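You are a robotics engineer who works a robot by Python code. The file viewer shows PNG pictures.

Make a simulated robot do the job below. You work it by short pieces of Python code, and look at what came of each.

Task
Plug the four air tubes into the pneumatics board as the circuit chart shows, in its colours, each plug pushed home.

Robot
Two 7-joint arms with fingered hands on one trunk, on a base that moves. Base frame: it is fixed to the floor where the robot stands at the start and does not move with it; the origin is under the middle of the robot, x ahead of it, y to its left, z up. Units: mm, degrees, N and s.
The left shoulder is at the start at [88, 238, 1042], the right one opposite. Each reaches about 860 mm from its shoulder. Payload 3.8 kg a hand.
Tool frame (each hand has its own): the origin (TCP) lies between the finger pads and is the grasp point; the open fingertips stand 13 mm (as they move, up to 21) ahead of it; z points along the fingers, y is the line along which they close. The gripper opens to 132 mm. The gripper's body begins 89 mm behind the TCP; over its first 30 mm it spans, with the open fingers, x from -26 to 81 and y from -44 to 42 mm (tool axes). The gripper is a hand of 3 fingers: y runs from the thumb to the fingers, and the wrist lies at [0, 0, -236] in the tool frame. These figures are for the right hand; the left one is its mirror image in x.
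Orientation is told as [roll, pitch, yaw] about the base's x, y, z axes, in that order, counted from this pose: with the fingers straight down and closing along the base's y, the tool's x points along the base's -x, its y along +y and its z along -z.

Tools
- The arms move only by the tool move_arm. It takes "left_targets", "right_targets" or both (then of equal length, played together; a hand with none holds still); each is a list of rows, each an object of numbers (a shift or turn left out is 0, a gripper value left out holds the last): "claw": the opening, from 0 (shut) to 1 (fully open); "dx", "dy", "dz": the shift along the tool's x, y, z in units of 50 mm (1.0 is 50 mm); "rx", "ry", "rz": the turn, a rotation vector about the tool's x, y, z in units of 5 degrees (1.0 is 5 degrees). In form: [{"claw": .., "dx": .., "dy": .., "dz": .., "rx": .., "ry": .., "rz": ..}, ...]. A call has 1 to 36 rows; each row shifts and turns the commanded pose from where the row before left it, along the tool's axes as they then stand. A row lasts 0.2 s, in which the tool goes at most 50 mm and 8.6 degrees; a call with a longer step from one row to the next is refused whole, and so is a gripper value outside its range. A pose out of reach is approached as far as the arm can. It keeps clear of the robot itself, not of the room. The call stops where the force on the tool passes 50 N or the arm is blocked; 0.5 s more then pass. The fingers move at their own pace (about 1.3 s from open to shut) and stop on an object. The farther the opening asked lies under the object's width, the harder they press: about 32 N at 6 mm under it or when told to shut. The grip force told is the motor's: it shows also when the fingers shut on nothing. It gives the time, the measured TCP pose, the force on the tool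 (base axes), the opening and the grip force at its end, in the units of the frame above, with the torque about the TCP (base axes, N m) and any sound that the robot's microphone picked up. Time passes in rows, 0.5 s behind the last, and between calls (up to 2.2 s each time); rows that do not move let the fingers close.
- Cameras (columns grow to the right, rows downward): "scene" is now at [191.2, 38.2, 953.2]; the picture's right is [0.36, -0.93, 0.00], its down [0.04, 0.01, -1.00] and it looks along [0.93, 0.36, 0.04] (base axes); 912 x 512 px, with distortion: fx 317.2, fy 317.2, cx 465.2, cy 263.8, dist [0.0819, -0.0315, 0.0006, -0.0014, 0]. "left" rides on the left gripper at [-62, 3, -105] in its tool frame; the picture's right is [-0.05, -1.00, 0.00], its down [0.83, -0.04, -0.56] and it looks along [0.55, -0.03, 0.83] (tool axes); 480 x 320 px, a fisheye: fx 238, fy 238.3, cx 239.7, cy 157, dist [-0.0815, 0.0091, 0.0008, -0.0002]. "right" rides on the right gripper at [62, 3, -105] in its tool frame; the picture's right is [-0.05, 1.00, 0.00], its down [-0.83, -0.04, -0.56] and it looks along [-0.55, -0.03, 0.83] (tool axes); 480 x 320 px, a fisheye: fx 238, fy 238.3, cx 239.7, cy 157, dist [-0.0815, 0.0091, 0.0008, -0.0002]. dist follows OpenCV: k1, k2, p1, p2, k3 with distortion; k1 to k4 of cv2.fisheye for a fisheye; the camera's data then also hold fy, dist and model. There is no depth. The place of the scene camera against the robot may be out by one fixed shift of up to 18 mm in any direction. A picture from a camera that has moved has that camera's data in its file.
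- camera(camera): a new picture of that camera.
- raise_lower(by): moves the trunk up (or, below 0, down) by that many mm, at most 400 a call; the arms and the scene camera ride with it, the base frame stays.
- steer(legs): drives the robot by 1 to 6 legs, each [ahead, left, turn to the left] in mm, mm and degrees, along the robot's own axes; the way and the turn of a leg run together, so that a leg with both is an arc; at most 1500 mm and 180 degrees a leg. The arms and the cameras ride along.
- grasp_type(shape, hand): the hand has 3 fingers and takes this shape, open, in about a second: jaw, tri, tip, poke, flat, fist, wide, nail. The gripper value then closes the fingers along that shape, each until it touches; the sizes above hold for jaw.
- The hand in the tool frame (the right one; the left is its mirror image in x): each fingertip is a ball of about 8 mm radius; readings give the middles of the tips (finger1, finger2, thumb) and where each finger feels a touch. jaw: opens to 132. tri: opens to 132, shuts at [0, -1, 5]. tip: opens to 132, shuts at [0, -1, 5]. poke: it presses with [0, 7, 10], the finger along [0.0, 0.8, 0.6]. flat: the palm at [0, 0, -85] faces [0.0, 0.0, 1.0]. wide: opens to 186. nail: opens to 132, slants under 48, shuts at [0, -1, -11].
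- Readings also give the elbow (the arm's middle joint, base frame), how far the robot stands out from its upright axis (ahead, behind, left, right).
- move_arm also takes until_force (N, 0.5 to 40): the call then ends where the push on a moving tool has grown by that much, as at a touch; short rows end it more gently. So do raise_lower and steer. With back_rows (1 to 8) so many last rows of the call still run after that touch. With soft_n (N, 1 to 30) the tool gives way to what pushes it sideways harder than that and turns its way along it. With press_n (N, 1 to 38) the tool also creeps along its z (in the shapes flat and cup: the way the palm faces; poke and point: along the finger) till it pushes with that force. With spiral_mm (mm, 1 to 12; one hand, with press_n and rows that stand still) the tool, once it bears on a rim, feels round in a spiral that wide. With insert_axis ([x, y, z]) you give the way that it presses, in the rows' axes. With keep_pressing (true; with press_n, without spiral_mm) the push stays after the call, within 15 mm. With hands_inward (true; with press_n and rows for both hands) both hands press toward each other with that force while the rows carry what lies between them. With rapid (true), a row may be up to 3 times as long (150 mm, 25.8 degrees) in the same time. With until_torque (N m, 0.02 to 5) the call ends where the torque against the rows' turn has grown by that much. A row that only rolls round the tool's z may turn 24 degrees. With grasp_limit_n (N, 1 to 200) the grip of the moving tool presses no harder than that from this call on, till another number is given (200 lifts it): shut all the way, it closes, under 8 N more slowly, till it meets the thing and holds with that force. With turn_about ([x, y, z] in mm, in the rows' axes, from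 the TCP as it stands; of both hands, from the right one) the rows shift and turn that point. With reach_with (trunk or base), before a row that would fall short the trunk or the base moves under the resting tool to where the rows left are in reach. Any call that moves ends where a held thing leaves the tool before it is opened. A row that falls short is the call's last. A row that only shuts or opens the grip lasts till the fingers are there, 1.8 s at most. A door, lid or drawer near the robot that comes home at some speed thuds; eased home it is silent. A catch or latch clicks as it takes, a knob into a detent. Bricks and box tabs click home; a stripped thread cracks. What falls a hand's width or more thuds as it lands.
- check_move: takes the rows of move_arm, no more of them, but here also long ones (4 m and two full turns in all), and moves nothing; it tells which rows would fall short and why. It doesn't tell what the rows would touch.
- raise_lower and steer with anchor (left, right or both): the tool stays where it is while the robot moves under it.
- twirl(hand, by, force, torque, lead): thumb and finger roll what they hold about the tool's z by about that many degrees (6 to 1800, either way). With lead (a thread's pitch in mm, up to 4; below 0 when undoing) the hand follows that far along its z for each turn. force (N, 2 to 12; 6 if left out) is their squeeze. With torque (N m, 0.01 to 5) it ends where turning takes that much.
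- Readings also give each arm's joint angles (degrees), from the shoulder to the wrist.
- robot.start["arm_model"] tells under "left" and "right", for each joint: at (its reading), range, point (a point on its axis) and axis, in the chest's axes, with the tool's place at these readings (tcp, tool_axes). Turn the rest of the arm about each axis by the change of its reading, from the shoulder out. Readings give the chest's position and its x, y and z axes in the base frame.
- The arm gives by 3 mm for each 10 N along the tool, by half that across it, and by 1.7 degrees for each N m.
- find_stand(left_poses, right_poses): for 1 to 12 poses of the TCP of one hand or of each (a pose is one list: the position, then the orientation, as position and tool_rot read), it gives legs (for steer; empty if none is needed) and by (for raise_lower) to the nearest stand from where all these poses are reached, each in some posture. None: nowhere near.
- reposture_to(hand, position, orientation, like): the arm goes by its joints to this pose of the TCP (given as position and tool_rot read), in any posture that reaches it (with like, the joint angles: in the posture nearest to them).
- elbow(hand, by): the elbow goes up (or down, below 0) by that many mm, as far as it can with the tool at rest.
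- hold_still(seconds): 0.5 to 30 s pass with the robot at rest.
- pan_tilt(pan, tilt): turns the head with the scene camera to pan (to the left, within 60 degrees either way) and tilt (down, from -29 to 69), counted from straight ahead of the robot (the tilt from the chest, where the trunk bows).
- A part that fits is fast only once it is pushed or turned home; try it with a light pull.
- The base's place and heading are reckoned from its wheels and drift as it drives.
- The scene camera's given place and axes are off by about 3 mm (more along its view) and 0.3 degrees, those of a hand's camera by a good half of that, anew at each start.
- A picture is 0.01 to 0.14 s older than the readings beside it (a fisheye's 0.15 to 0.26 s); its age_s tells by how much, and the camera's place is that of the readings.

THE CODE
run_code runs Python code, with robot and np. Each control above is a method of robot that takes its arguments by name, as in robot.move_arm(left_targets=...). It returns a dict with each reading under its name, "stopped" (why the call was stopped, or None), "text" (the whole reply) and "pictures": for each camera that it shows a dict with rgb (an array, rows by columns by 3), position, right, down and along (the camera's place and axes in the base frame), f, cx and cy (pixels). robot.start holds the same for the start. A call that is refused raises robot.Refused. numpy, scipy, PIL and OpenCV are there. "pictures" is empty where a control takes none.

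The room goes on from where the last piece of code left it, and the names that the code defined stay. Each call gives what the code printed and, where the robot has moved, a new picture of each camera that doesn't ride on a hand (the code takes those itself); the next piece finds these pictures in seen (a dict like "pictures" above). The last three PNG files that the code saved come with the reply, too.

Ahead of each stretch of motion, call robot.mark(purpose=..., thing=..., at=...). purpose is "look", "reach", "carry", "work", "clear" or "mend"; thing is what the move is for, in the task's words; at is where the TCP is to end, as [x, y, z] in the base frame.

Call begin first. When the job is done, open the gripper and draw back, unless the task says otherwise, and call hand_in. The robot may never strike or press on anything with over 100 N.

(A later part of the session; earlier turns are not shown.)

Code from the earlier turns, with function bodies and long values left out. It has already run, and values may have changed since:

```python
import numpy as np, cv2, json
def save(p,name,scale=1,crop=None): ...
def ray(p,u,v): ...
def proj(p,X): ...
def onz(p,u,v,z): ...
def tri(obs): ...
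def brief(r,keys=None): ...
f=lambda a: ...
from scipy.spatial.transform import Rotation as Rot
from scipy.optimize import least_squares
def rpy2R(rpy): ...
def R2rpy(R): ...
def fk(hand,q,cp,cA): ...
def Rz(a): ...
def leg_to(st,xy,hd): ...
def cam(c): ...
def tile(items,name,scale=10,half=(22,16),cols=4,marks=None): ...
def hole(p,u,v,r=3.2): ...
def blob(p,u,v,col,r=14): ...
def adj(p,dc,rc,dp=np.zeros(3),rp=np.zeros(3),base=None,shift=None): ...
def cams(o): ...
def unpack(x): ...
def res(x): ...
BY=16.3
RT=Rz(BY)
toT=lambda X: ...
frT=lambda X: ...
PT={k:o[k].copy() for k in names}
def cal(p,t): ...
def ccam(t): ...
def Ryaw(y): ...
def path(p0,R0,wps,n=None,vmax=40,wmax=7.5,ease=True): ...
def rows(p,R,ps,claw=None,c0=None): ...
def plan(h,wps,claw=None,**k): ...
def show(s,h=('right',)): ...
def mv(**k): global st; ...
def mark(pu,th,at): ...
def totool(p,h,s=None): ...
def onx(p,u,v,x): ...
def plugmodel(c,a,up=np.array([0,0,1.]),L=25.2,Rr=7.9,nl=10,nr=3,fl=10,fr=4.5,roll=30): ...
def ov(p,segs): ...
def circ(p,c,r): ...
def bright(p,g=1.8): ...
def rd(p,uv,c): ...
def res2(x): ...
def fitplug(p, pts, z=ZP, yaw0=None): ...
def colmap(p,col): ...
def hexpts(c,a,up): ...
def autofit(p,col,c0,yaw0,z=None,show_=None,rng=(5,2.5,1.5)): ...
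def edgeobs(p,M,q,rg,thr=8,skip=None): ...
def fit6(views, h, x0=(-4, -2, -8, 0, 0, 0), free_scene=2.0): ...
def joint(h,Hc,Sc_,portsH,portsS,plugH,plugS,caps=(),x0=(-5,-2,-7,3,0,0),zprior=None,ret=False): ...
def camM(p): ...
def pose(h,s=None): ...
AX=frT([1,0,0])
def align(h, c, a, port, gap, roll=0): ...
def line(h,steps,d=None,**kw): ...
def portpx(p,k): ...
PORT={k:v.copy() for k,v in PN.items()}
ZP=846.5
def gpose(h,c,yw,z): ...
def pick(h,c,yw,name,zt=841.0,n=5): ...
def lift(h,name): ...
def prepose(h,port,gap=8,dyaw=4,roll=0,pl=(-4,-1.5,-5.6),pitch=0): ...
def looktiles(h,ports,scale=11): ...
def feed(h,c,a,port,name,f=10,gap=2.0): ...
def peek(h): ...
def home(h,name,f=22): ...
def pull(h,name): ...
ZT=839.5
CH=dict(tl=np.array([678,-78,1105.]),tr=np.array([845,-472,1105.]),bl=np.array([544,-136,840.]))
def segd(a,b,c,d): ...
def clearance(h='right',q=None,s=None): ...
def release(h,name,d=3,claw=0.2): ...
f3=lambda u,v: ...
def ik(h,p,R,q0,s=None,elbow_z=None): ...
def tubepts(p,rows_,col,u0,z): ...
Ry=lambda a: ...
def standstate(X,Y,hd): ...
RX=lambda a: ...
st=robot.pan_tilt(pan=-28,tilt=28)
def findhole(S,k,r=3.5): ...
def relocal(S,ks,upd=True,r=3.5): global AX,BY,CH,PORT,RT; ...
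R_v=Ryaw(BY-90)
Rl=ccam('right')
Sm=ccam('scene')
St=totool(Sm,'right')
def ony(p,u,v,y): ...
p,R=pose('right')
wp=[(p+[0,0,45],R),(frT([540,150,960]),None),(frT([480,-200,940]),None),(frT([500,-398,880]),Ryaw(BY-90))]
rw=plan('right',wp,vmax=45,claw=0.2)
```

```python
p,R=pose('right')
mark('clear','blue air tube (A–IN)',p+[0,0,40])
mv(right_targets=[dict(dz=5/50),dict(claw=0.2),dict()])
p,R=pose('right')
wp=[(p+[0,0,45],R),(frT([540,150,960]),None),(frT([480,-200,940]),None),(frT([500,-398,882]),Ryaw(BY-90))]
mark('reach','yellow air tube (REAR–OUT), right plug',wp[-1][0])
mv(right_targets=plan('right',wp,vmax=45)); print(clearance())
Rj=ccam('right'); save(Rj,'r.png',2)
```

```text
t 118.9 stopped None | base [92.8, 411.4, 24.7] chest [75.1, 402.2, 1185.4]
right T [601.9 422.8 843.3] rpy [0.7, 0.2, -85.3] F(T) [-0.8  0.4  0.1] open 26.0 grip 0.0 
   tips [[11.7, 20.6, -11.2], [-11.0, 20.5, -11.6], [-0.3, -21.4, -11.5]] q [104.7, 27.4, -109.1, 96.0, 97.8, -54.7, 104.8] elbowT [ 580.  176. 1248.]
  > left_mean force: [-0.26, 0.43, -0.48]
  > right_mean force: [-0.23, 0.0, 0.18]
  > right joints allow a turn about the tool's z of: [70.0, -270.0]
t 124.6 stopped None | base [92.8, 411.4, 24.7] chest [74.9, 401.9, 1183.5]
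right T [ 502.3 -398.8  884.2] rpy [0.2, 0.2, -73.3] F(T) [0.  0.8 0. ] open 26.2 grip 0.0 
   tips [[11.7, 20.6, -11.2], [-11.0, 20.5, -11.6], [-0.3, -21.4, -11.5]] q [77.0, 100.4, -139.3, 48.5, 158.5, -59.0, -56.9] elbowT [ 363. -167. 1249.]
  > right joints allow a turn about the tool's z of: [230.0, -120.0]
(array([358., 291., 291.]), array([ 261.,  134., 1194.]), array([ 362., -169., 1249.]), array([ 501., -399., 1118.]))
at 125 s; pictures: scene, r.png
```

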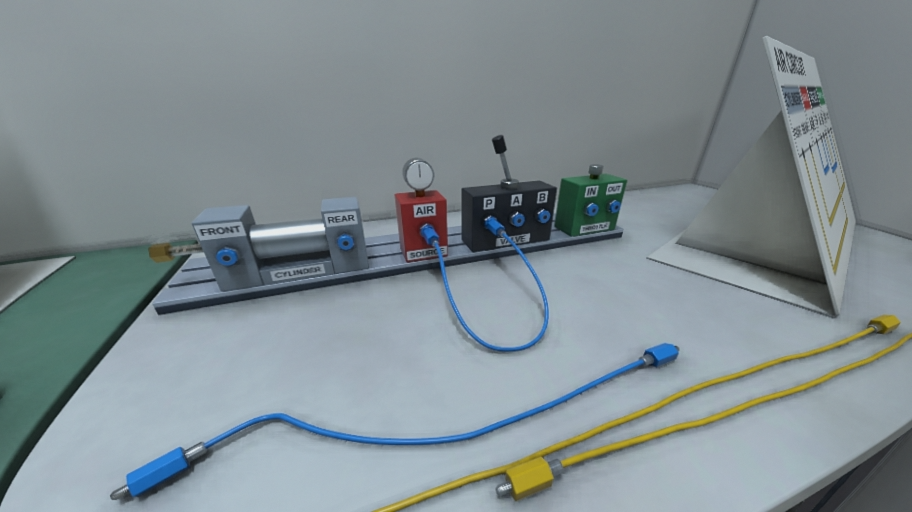

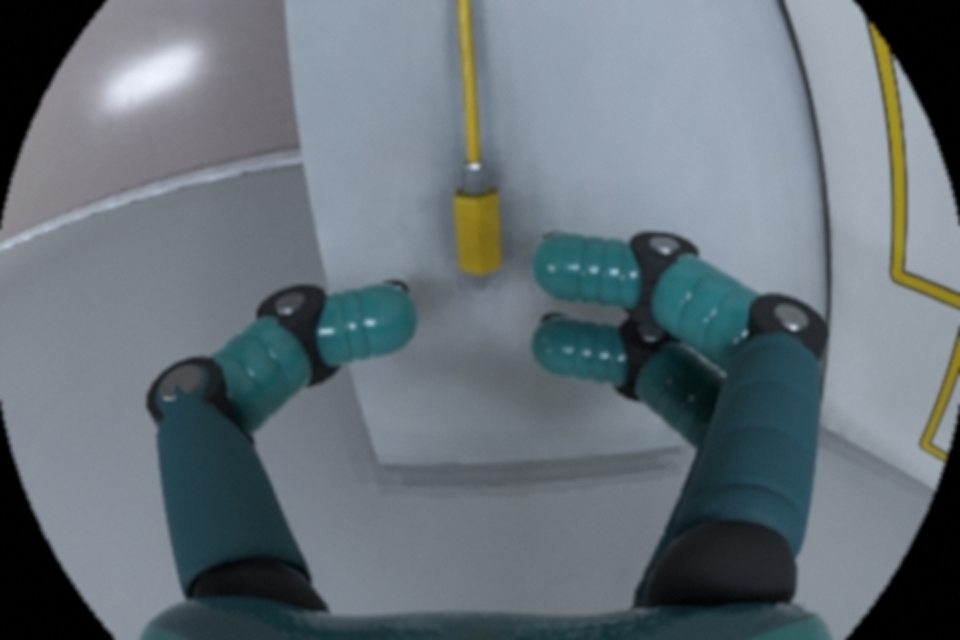

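```python
def pick(h,c,yw,name,zt=841.0,n=5):
    p,R=pose(h); g,Rg=gpose(h,c,yw,zt); K=h+'_targets'
    mark('reach',name,np.r_[g[:2],838.0])
    mv(**{K:rows(p,R,path(p,R,[(g,Rg)],n=n),claw=0.19)})
    for i in range(3):
        s=mv(**{K:[dict()]*4},press_n=3)
        if s[h+'_wrist_force'][2]>1.5: break
    mv(**{K:[dict(claw=0.0),dict(),dict()]},press_n=3,grasp_limit_n=5)
c0=onz(Rj,238.5,116,ZP); c,yw=autofit(Rj,'y',c0,BY-88,show_='b.png')
p,R=pose('right'); print(R.T@(c-p)); g,Rg=gpose('right',c,yw,837)
print(robot.check_move(right_targets=rows(p,R,path(p,R,[(g,Rg)],n=5)))['text'])
NM='yellow air tube (REAR–OUT), right plug'
pick('right',c,yw,NM,zt=840)
Rk=ccam('right'); lift('right',NM); Rl=ccam('right')
tile([(bright(Rk,1.5),235,155),(bright(Rl,1.5),235,155)],'a.png',8,(45,47),2)
```

```text
autofit n 36 rms 0.12 mean -0.08 T [ 504.91 -399.28  846.5 ] yaw -73.0
[ 1.12  1.73 36.49]
every row is in reach
right fingertips at the last pose, as now bent (base frame): [[611.0, -215.0, 847.0], [618.0, -238.0, 847.0], [573.0, -239.0, 849.0]]
t 126.1 stopped None | base [92.8, 411.4, 24.7] chest [73.6, 402.1, 1185.3]
right T [ 503.  -393.   839.1] rpy [-0.1, -0.1, -72.9] F(T) [ 0.1  0.1 -0.4] open 25.8 grip 0.2 
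   tips [[12.3, 20.2, -11.2], [-11.0, 20.5, -11.6], [0.3, -20.8, -11.2]] q [60.9, 97.0, -125.7, 48.4, 159.7, -54.7, -56.8] elbowT [ 370. -172. 1225.]
  > right joints allow a turn about the tool's z of: [230.0, -120.0]
t 127.1 stopped None | base [92.8, 411.4, 24.7] chest [73.4, 402.5, 1185.3]
right T [ 501.8 -392.9  835.9] rpy [0.0, -0.2, -72.9] F(T) [-1.   0.8  5. ] open 25.9 grip 0.1 
   tips [[12.3, 20.2, -11.2], [-13.1, 19.8, -11.7], [0.3, -20.8, -11.2]] q [60.2, 96.7, -125.5, 48.3, 160.2, -54.3, -57.1] elbowT [ 367. -171. 1223.]
  > left_mean force: [0.28, 0.12, 0.15]
  > right_mean force: [0.15, -0.19, 0.78]
  > right_touch: [[13.1, 16.5, -2.7], [-9.6, 17.5, -2.6], [-0.7, -20.7, -2.9]]
  > right joints allow a turn about the tool's z of: [230.0, -120.0]
t 128.2 stopped None | base [92.8, 411.4, 24.7] chest [73.5, 402.5, 1185.3]
right T [ 502.7 -392.8  837.2] rpy [0.0, -0.2, -72.9] F(T) [1.5 0.2 2.9] open 12.3 grip 5.5 
   tips [[11.4, 12.0, -11.5], [-12.4, 13.3, -10.6], [-0.3, -18.0, -11.5]] q [60.3, 96.7, -125.5, 48.2, 160.1, -54.4, -57.0] elbowT [ 367. -171. 1223.]
  > left_mean force: [-0.25, -0.04, 0.06]
  > right_mean force: [0.44, 0.08, 3.47]
  > right_touch: [[10.2, 10.3, -6.3], [-10.8, 9.7, -5.8], [-0.4, -11.8, -7.4]]
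  > right joints allow a turn about the tool's z of: [230.0, -120.0]
t 129.2 stopped None | base [92.8, 411.4, 24.7] chest [73.6, 402.1, 1185.3]
right T [ 503.5 -393.8  844.6] rpy [-0.1, -0.3, -72.8] F(T) [-1.  -0.5  0.1] open 11.7 grip 3.2 
   tips [[12.8, 12.8, -10.5], [-12.4, 13.3, -10.6], [-0.1, -15.6, -11.8]] q [61.7, 97.8, -125.3, 48.8, 158.3, -55.1, -56.2] elbowT [ 364. -172. 1229.]
  > right_touch: [[7.8, 8.2, -10.5], [-10.7, 5.8, -10.0], [-1.6, -8.9, -9.7]]
  > right joints allow a turn about the tool's z of: [230.0, -120.0]
t 130.2 stopped None | base [92.8, 411.4, 24.7] chest [73.5, 402.1, 1185.4]
right T [ 504.3 -394.4  862.3] rpy [0.0, -0.3, -72.9] F(T) [-0.6  0.1  0.6] open 7.3 grip 11.1 
   tips [[12.0, 10.4, -10.9], [-11.9, 11.6, -10.8], [0.9, -14.0, -12.2]] q [59.6, 100.6, -118.0, 50.5, 151.9, -56.8, -53.3] elbowT [ 356. -176. 1236.]
  > right_touch: [[12.9, 4.4, -5.6], [-7.9, 5.6, -4.4], [-2.1, -7.5, -7.0]]
  > right joints allow a turn about the tool's z of: [230.0, -120.0]
at 130 s; pictures: scene, b.png, a.png
```

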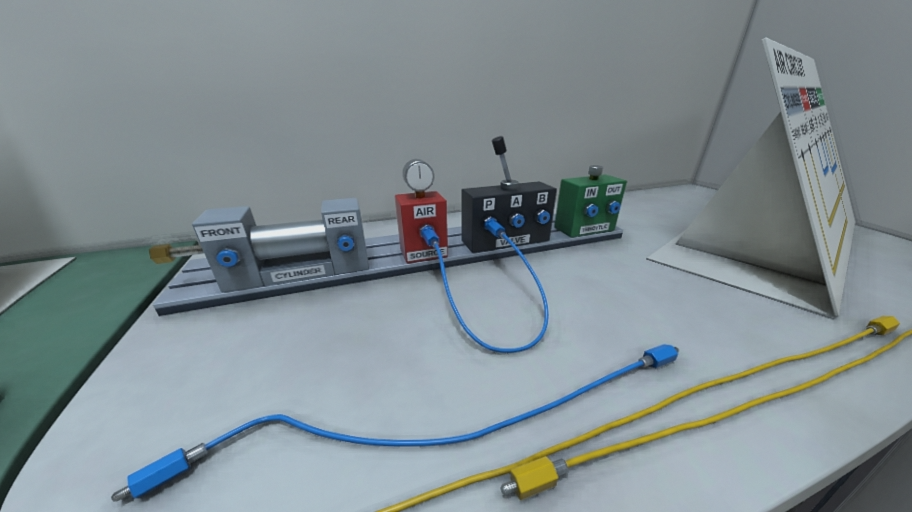

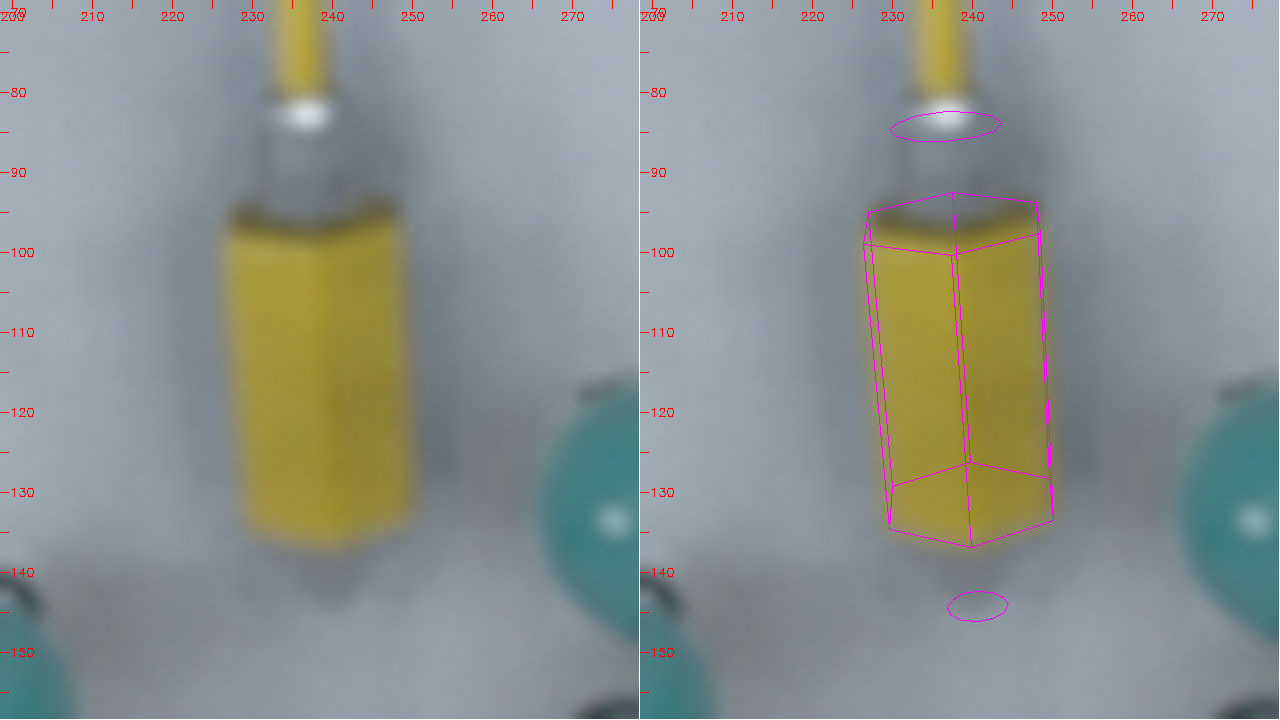

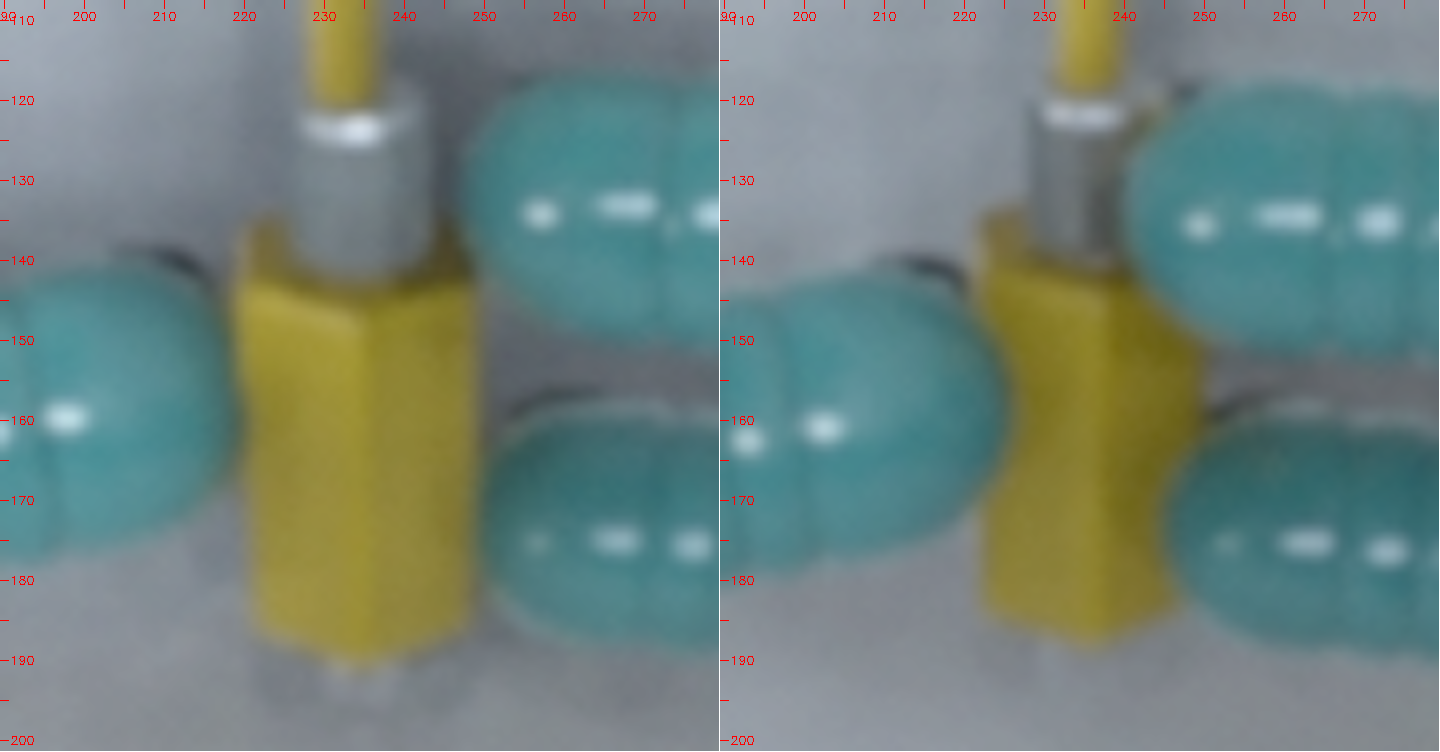

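```python
p,R=pose('right'); tg,Rg=prepose('right','OUT',gap=8,dyaw=2.5,roll=-16,pl=(-5,-1,-4.8)); print(toT(tg))
wp=[(frT([495,-320,960]),R),(frT([495,-160,1040]),R),(frT([545,-10,1020]),Ryaw(BY-75)),(frT([640,25,955]),None),(frT([700,10,915]),RX(-14)@Ryaw(BY))]
rw=plan('right',wp,vmax=36,wmax=7.5,claw=0.0); print(len(rw),robot.check_move(right_targets=rw)['text'])
mark('carry','yellow air tube (REAR–OUT), plug to OUT',tg)
mv(right_targets=rw,grasp_limit_n=28); print(clearance())
q,e=ik('right',tg+AX*20,Rg,np.array(st['right_joint angles'])); print(q,clearance(q=q))
```

```text
[745.97 -42.95 895.87]
26 every row is in reach
right fingertips at the last pose, as now bent (base frame): [[653.0, 220.0, 922.0], [676.0, 227.0, 921.0], [672.0, 201.0, 928.0]]
t 136.6 stopped None | base [92.8, 411.4, 24.7] chest [76.6, 402.8, 1182.5]
right T [701.5  10.3 913.3] rpy [-13.9, 0.0, 16.4] F(T) [ 0.4 -0.4  0.2] open 4.0 grip 28.2 
   tips [[11.8, 9.0, -10.7], [-11.8, 11.5, -10.0], [-0.2, -12.8, -11.8]] q [72.4, 79.3, -73.2, 99.2, 82.2, -86.6, -44.4] elbowT [ 473. -113. 1211.]
  > right_touch: [[14.9, 3.4, -4.9], [-8.5, 6.3, -3.9], [0.1, -6.3, -5.8]]
  > right joints allow a turn about the tool's z of: [220.0, -120.0]
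(array([233., 111., 128.]), array([ 262.,  134., 1191.]), array([ 473., -112., 1208.]), array([ 702.,   68., 1141.]))
[ 72.99  72.74 -74.98  77.63  80.19 -84.31 -61.82] (array([201.,  68., 122.]), array([ 262.,  134., 1192.]), array([ 497.,  -89., 1191.]), array([ 766.,   22., 1123.]))
at 137 s; pictures: scene
```

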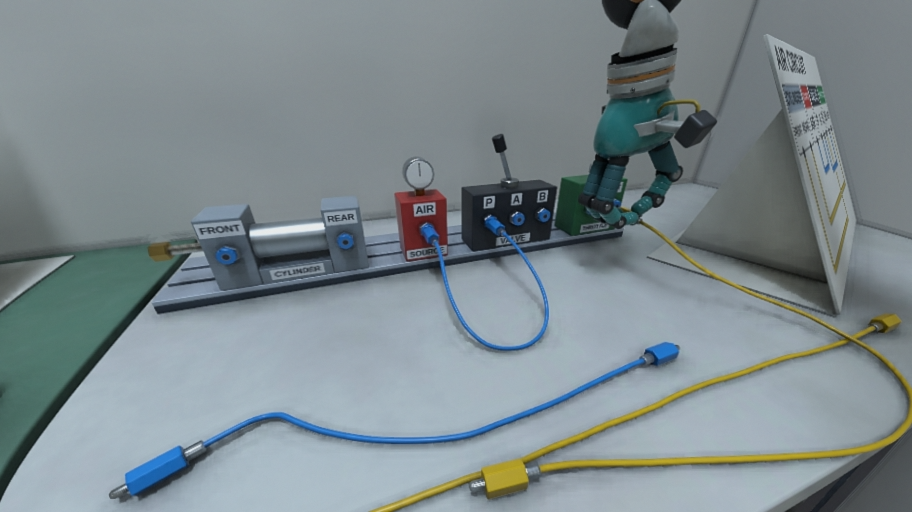

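```python
tg,Rg=prepose('right','OUT',gap=8,dyaw=5,roll=-21,pl=(-5,-1,-4.8))
mark('carry','yellow air tube (REAR–OUT), plug to OUT',tg)
mv(right_targets=plan('right',[(tg-AX*18+frT([0,6,2]),None),(tg,Rg)],vmax=20)); print(clearance())
Ri,Si=looktiles('right',['OUT','IN','B','A','REAR'])
```

```text
t 138.3 stopped None | base [92.8, 411.4, 24.7] chest [74.6, 401.1, 1185.3]
right T [745.1 -41.6 897.4] rpy [-20.7, 1.8, 21.3] F(T) [-0.2 -0.1 -0.6] open 4.0 grip 27.8 
   tips [[11.8, 9.0, -10.7], [-11.8, 11.5, -10.0], [-0.2, -12.8, -11.8]] q [72.9, 73.8, -77.4, 84.6, 76.4, -86.3, -58.0] elbowT [ 491.  -96. 1200.]
  > right_touch: [[14.8, 3.9, -4.6], [-8.0, 5.6, -3.2], [0.4, -7.5, -5.5]]
  > right joints allow a turn about the tool's z of: [230.0, -110.0]
(array([210.,  80., 121.]), array([ 260.,  133., 1195.]), array([ 490.,  -94., 1198.]), array([ 744.,   42., 1118.]))
[746.71 -43.21 897.53] [-20.92   1.67  21.3 ]
at 138 s; pictures: scene, a.png, r.png, b.png
```

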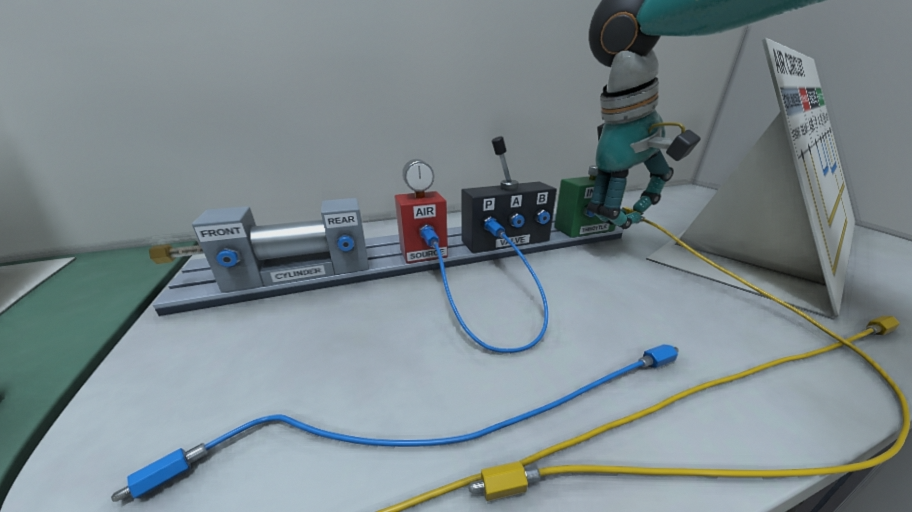

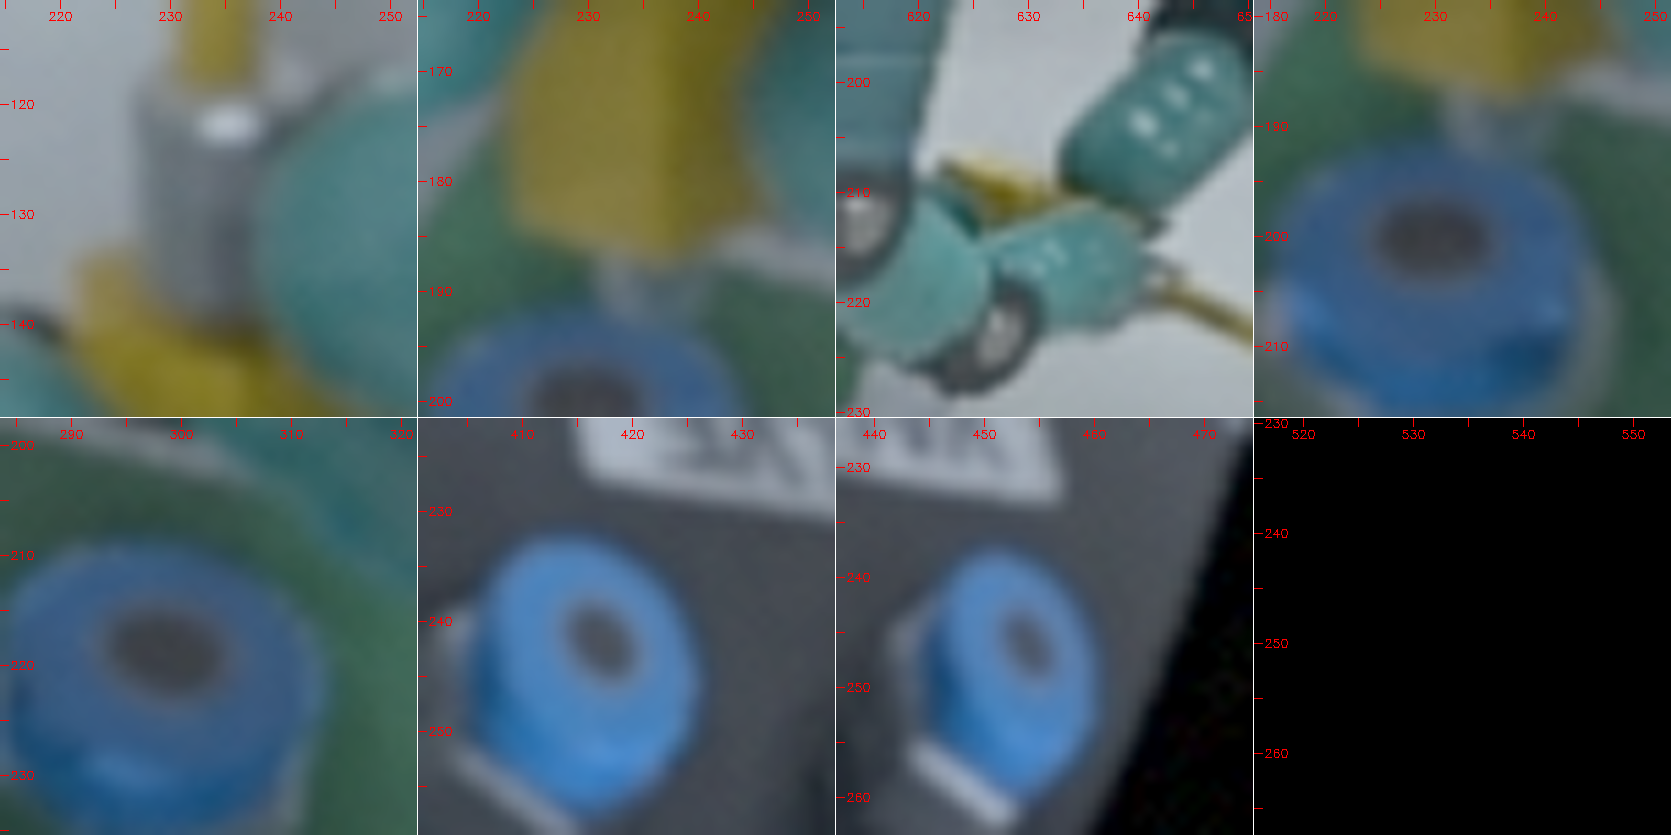

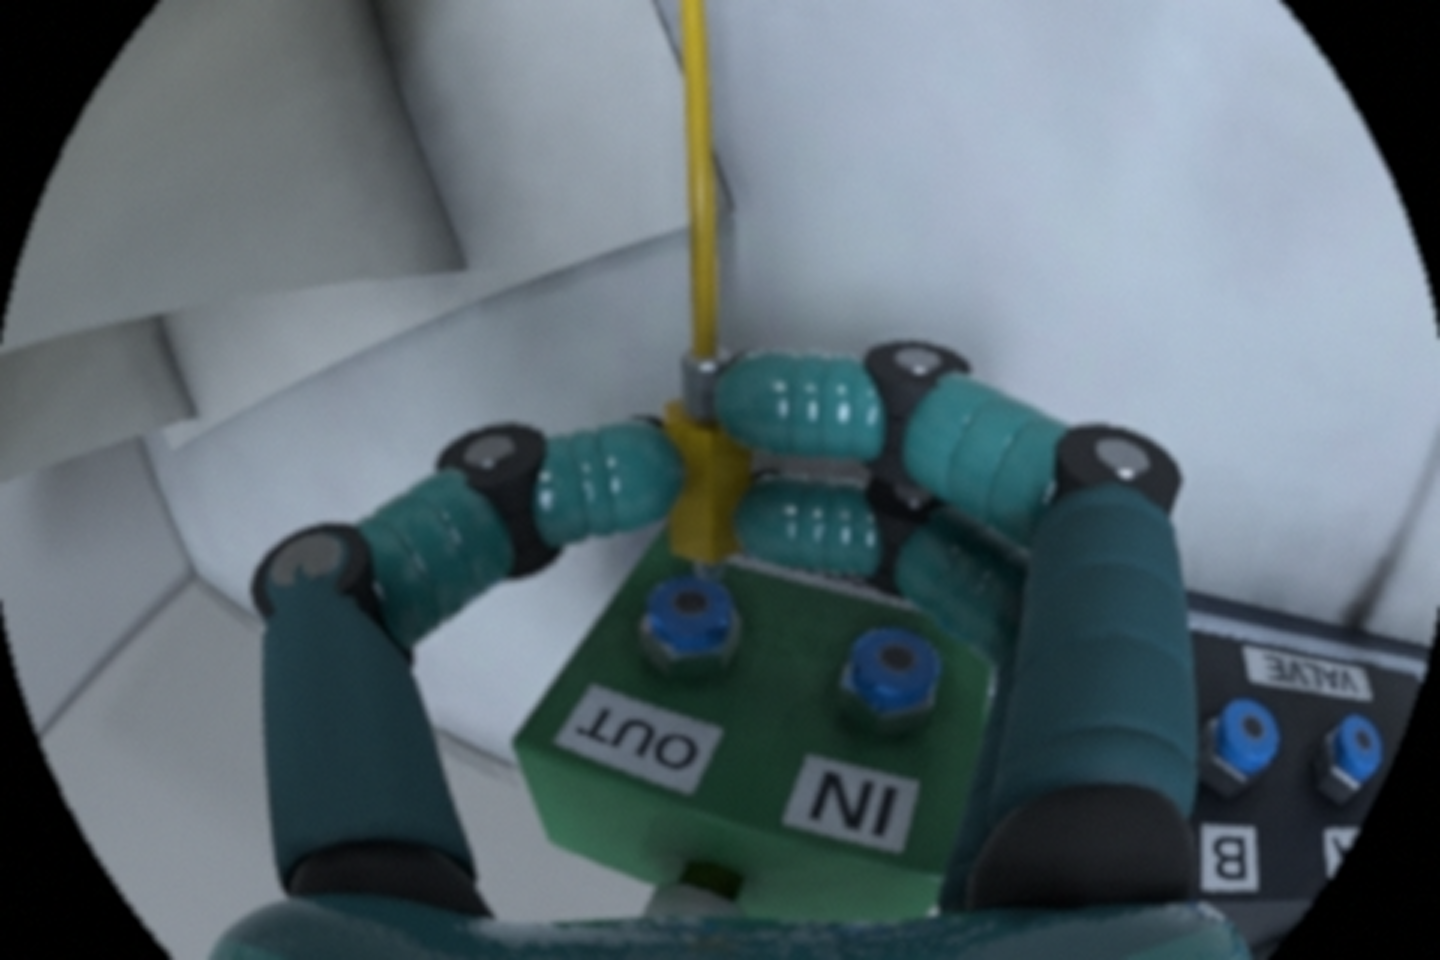

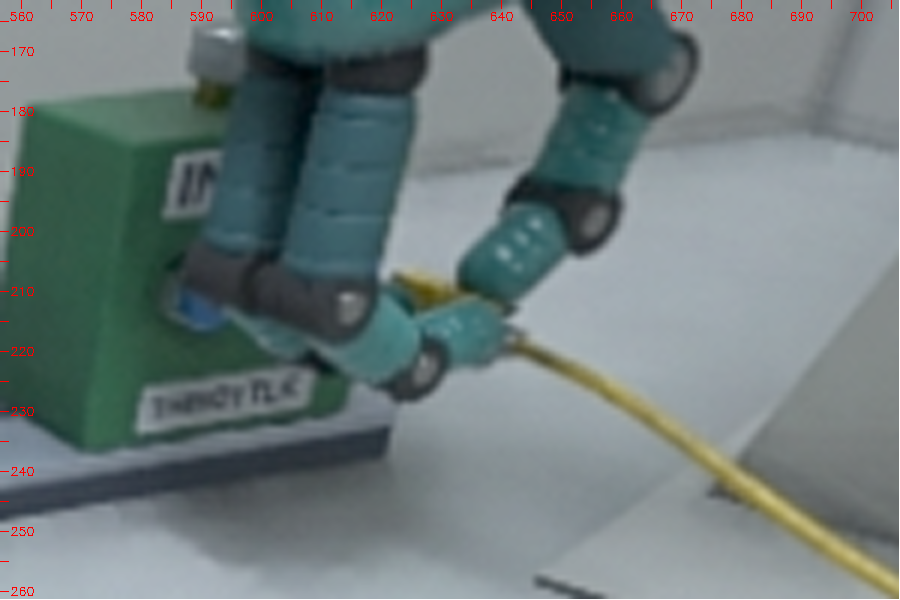

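```python
pS={k:findhole(Si,k) for k in('FRONT','REAR','A','B')}
c,a,PN,x=joint('right',Ri,Si,{'OUT':(229.7,200.3),'IN':(298.5,218.5),'B':(417,241.8),'A':(453.7,246.3)},pS,
 {(1,90):(237,187.7),(1,150):(223.3,184),(-1,90):(235.5,144),(-1,210):(222,134),(-1,150):(220.7,140.5),'fer':(234.7,119.3)},
 {'fer':(641.8,218.7)},
 [((305.3,119.3),(627.7,222.7)),((374.3,152),(614.5,212.5)),((163,150),(655.3,197.3))],zprior=(-4.5,1.0))
print('OUT',toT(PN['OUT']),'tip',toT(c+a*22.5))
```

```text
cost 3.1 n 57 plug(tool) [-5.63 -0.01 -4.82  2.07 -3.85  1.7 ] sd [0.51 0.22 0.7  0.67 1.11 1.74] 
 board [ 1.54 -1.35  0.01  0.3 ] [0.59 1.08 0.64 0.19] scene [-0.1  -0.81  0.16 -0.04 -0.06 -0.03] scale,fer [0.2  8.98]
 plug T [752.31 -41.03 901.87] axis T [1.   0.08 0.05] yaw 4.3 pitch 2.7
 caps tool [array([ 20.6,  31. , -16. ]), array([ 20.7,  51.2, -43.4]), array([ 10.6, -31.2, -19.4])]
OUT [783.76 -44.56 900.7 ] tip [774.73 -39.33 902.92]
at 138 s; pictures: none, as the robot has not moved
```

```python
def align(h,c,a,port,gap,roll=0,keep=0):
    p,R=pose(h); at=Rz(keep)@AX; v=np.cross(a,at); Q=Rot.from_rotvec(v/max(np.linalg.norm(v),1e-9)*np.arcsin(np.linalg.norm(v))).as_matrix()
    Q=Rot.from_rotvec(AX*np.radians(roll)).as_matrix()@Q
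    return port-AX*(3.5+gap)-at*19+Q@(p-c),Q@R
def feed(h,c,a,port,name,f=10,gap=2.0,keep=0):
    p,R=pose(h); tg,Rg=align(h,c,a,port,gap,keep=keep); print(toT(tg),R2rpy(Rg))
    ps=path(p,R,[(tg,Rg)],n=3)+[(tg+AX*i,Rg) for i in np.cumsum([1,1,1,1]+[1.5]*9)]
    mark('work',name,tg+AX*12)
    mv(**{h+'_targets':rows(p,R,ps)},until_force=f)
NM='yellow air tube (REAR–OUT), plug into OUT'
feed('right',c,a,PN['OUT'],NM,keep=3); print(clearance())
Ri,Si=peek('right'); save(Ri,'r.png',2)
```

```text
[753.44 -47.61 896.64] [-20.87   4.35  19.96]
t 141.3 stopped stopped in row 13 (right hand): the force on the tool changed by as much as was asked; the commanded pose now lies on the row's line, as far along as the tool got | base [92.9, 411.4, 24.7] chest [74.2, 401.3, 1185.3]
right T [756.2 -45.9 896.6] rpy [-20.9, 4.3, 20.2] F(T) [-2.8  0.9  1.6] open 3.6 grip 28.2 
   tips [[11.9, 9.5, -9.8], [-11.8, 11.5, -10.0], [-0.2, -12.8, -11.8]] q [73.8, 70.2, -77.5, 76.9, 77.6, -88.4, -62.1] elbowT [ 503.  -79. 1192.]
  > right_touch: [[13.7, 3.4, -5.3], [-8.8, 5.6, -5.2], [-0.4, -7.1, -4.9]]
  > right joints allow a turn about the tool's z of: [240.0, -110.0]
  > stopped in row 13 (right hand): the force on the tool changed by as much as was asked; the commanded pose now lies on the row's line, as far along as the tool got
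(array([195.,  76., 131.]), array([ 260.,  133., 1195.]), array([ 503.,  -80., 1191.]), array([ 768.,   39., 1117.]))
[758.65 -46.84 896.48] [-20.99   4.28  20.31]
at 141 s; pictures: scene, a.png, r.png
```

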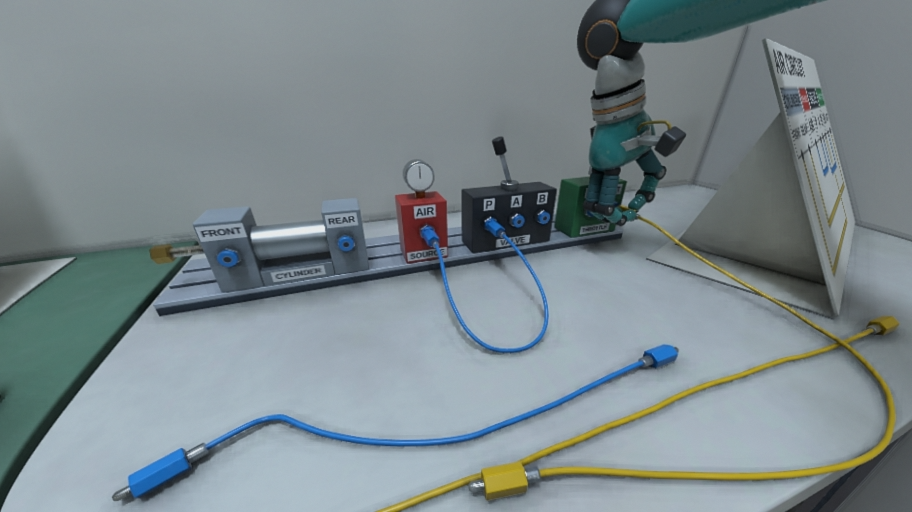

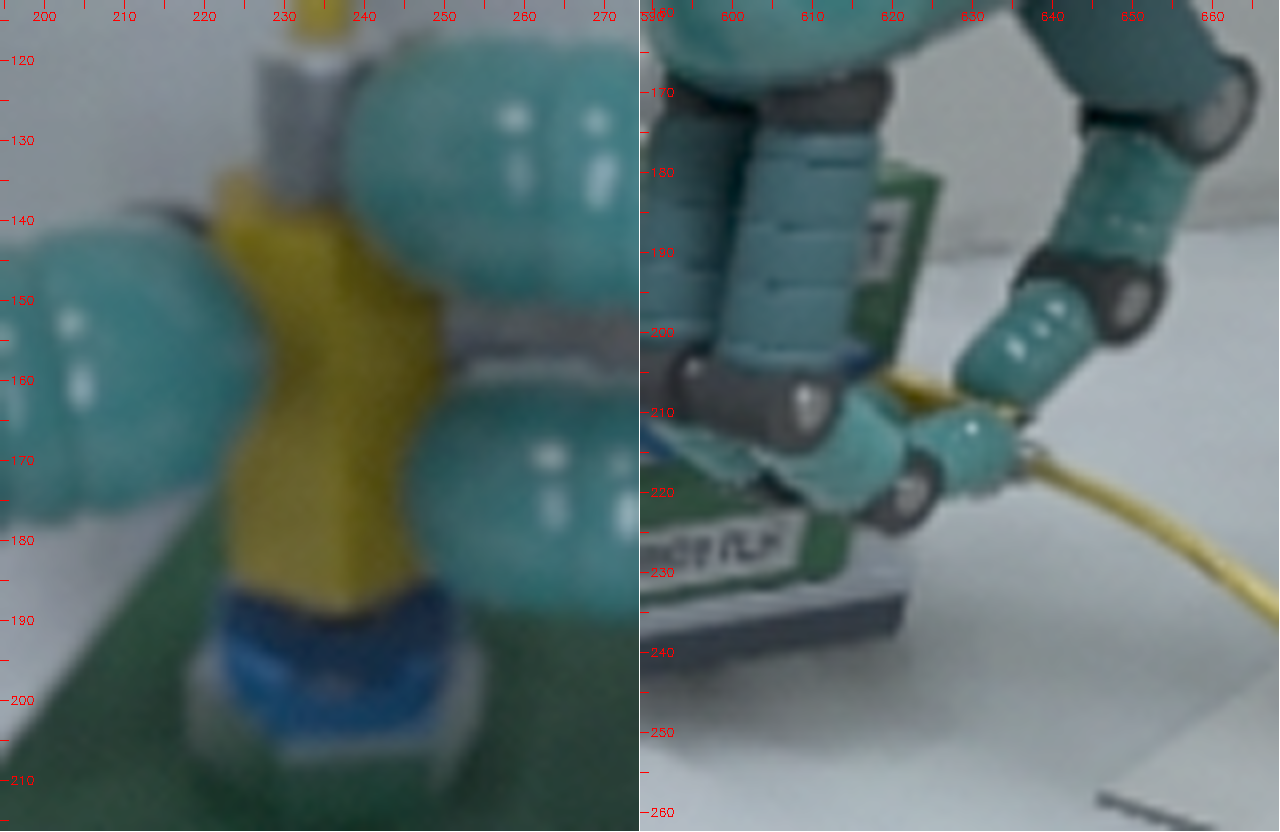

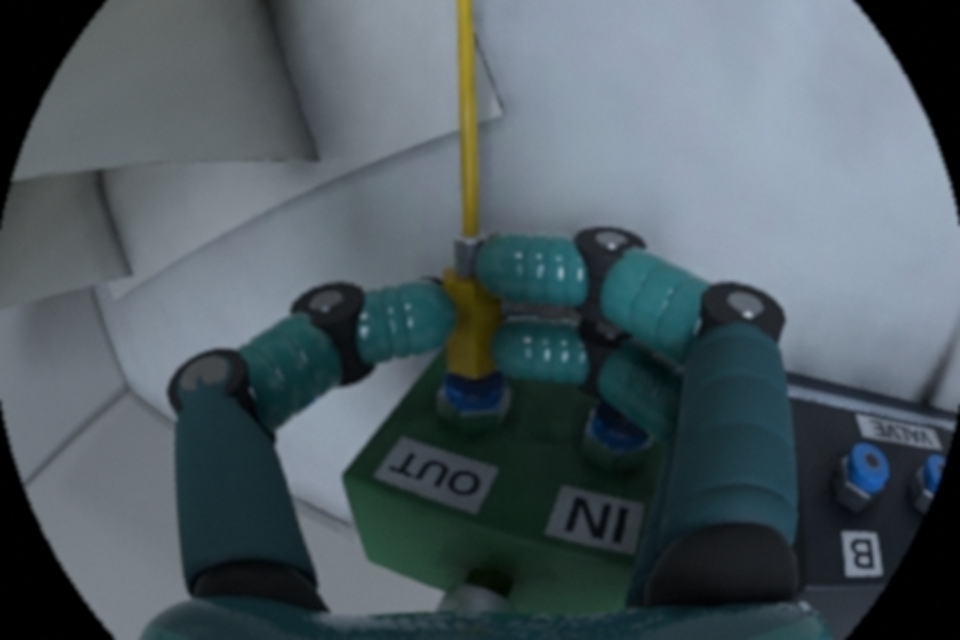

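```python
if home('right',NM): pull('right','yellow air tube (REAR–OUT) at OUT')
print(clearance())
Ri,Si=peek('right'); save(Ri,'r.png',2)
```

```text
t 143.2 stopped stopped in row 7 (right hand): the force on the tool changed by as much as was asked; the commanded pose now lies on the row's line, as far along as the tool got | base [93.0, 411.5, 24.7] chest [73.6, 401.2, 1184.8]
right T [758.2 -46.5 900.4] rpy [-20.6, 4.9, 20.6] F(T) [-4.2  0.7  1.2] open 2.9 grip 28.3 
   tips [[11.9, 9.5, -9.8], [-12.9, 12.4, -9.8], [-0.5, -11.4, -10.4]] q [73.9, 69.9, -77.1, 76.0, 77.9, -89.1, -63.2] elbowT [ 505.  -79. 1191.]
  > right_touch: [[11.2, 5.4, -4.7], [-11.2, 6.9, -4.7], [-1.9, -7.2, -3.6]]
  > right joints allow a turn about the tool's z of: [240.0, -110.0]
  > stopped in row 7 (right hand): the force on the tool changed by as much as was asked; the commanded pose now lies on the row's line, as far along as the tool got
(array([194.,  77., 131.]), array([ 259.,  133., 1195.]), array([ 504.,  -78., 1191.]), array([ 770.,   38., 1119.]))
[758.66 -46.91 900.52] [-20.76   4.82  20.49]
at 143 s; pictures: scene, a.png, r.png
```

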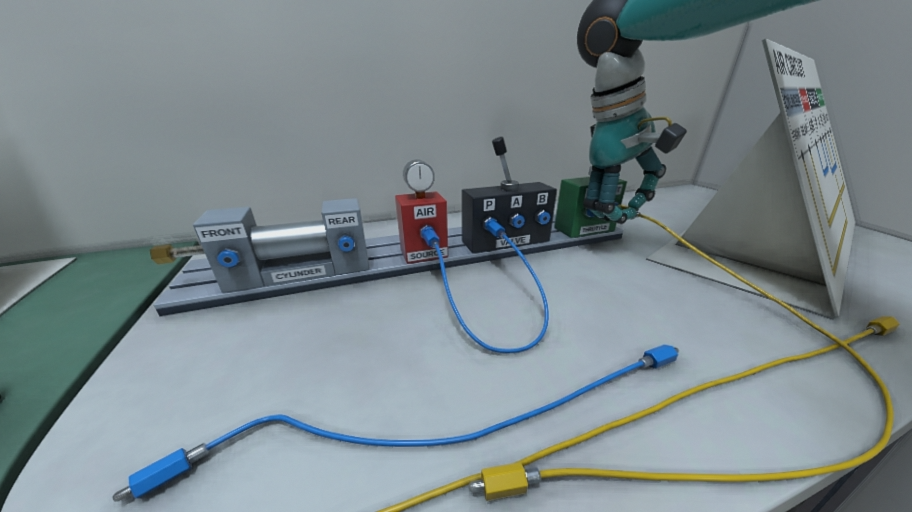

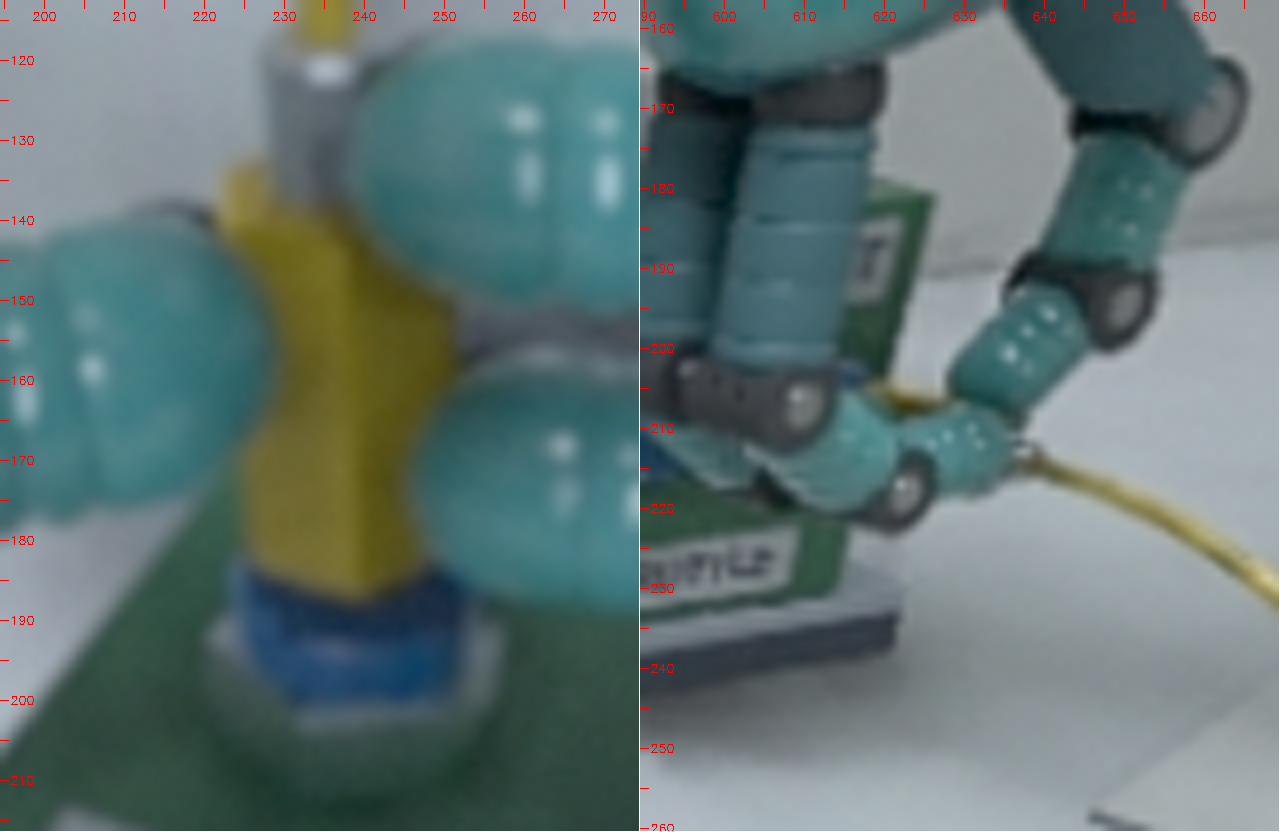

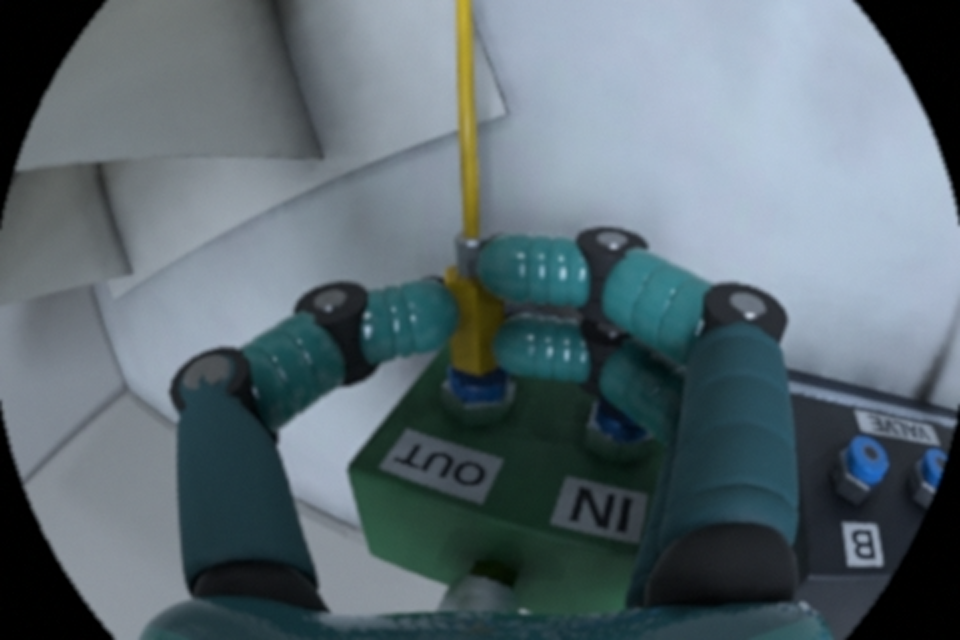

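```python
print(st['right_moment'],st['right_wrist_force'],toT(st['right_moment']))
Ri,Si=looktiles('right',['OUT','IN','B','A'])
p,R=pose('right')
for n,v in [('f2 tip',[-12.9,12.4,-9.8]),('f2 DIP',[-12.5,34,-15.5]),('f2 PIP',[-12.5,53,-43]),('thumb DIP',[0,-31,-18]),('palm front',[-26,20,-95])]: print(n,toT(p+R@v))
print(toT(PN['IN']),toT(PN['OUT']))
```

```text
[-0.01, -0.02, -0.01] [-4.2, -0.5, 1.2] [-0.02 -0.02 -0.01]
[758.66 -46.91 900.52] [-20.76   4.82  20.49]
f2 tip [770.84 -30.97 904.19]
f2 DIP [768.71  -8.84 901.9 ]
f2 PIP [768.4   18.72 920.82]
thumb DIP [762.55 -69.31 928.24]
palm front [787.73   7.6  979.79]
[783.44  -2.23 900.71] [783.76 -44.56 900.7 ]
at 143 s; pictures: a.png, r.png, b.png
```

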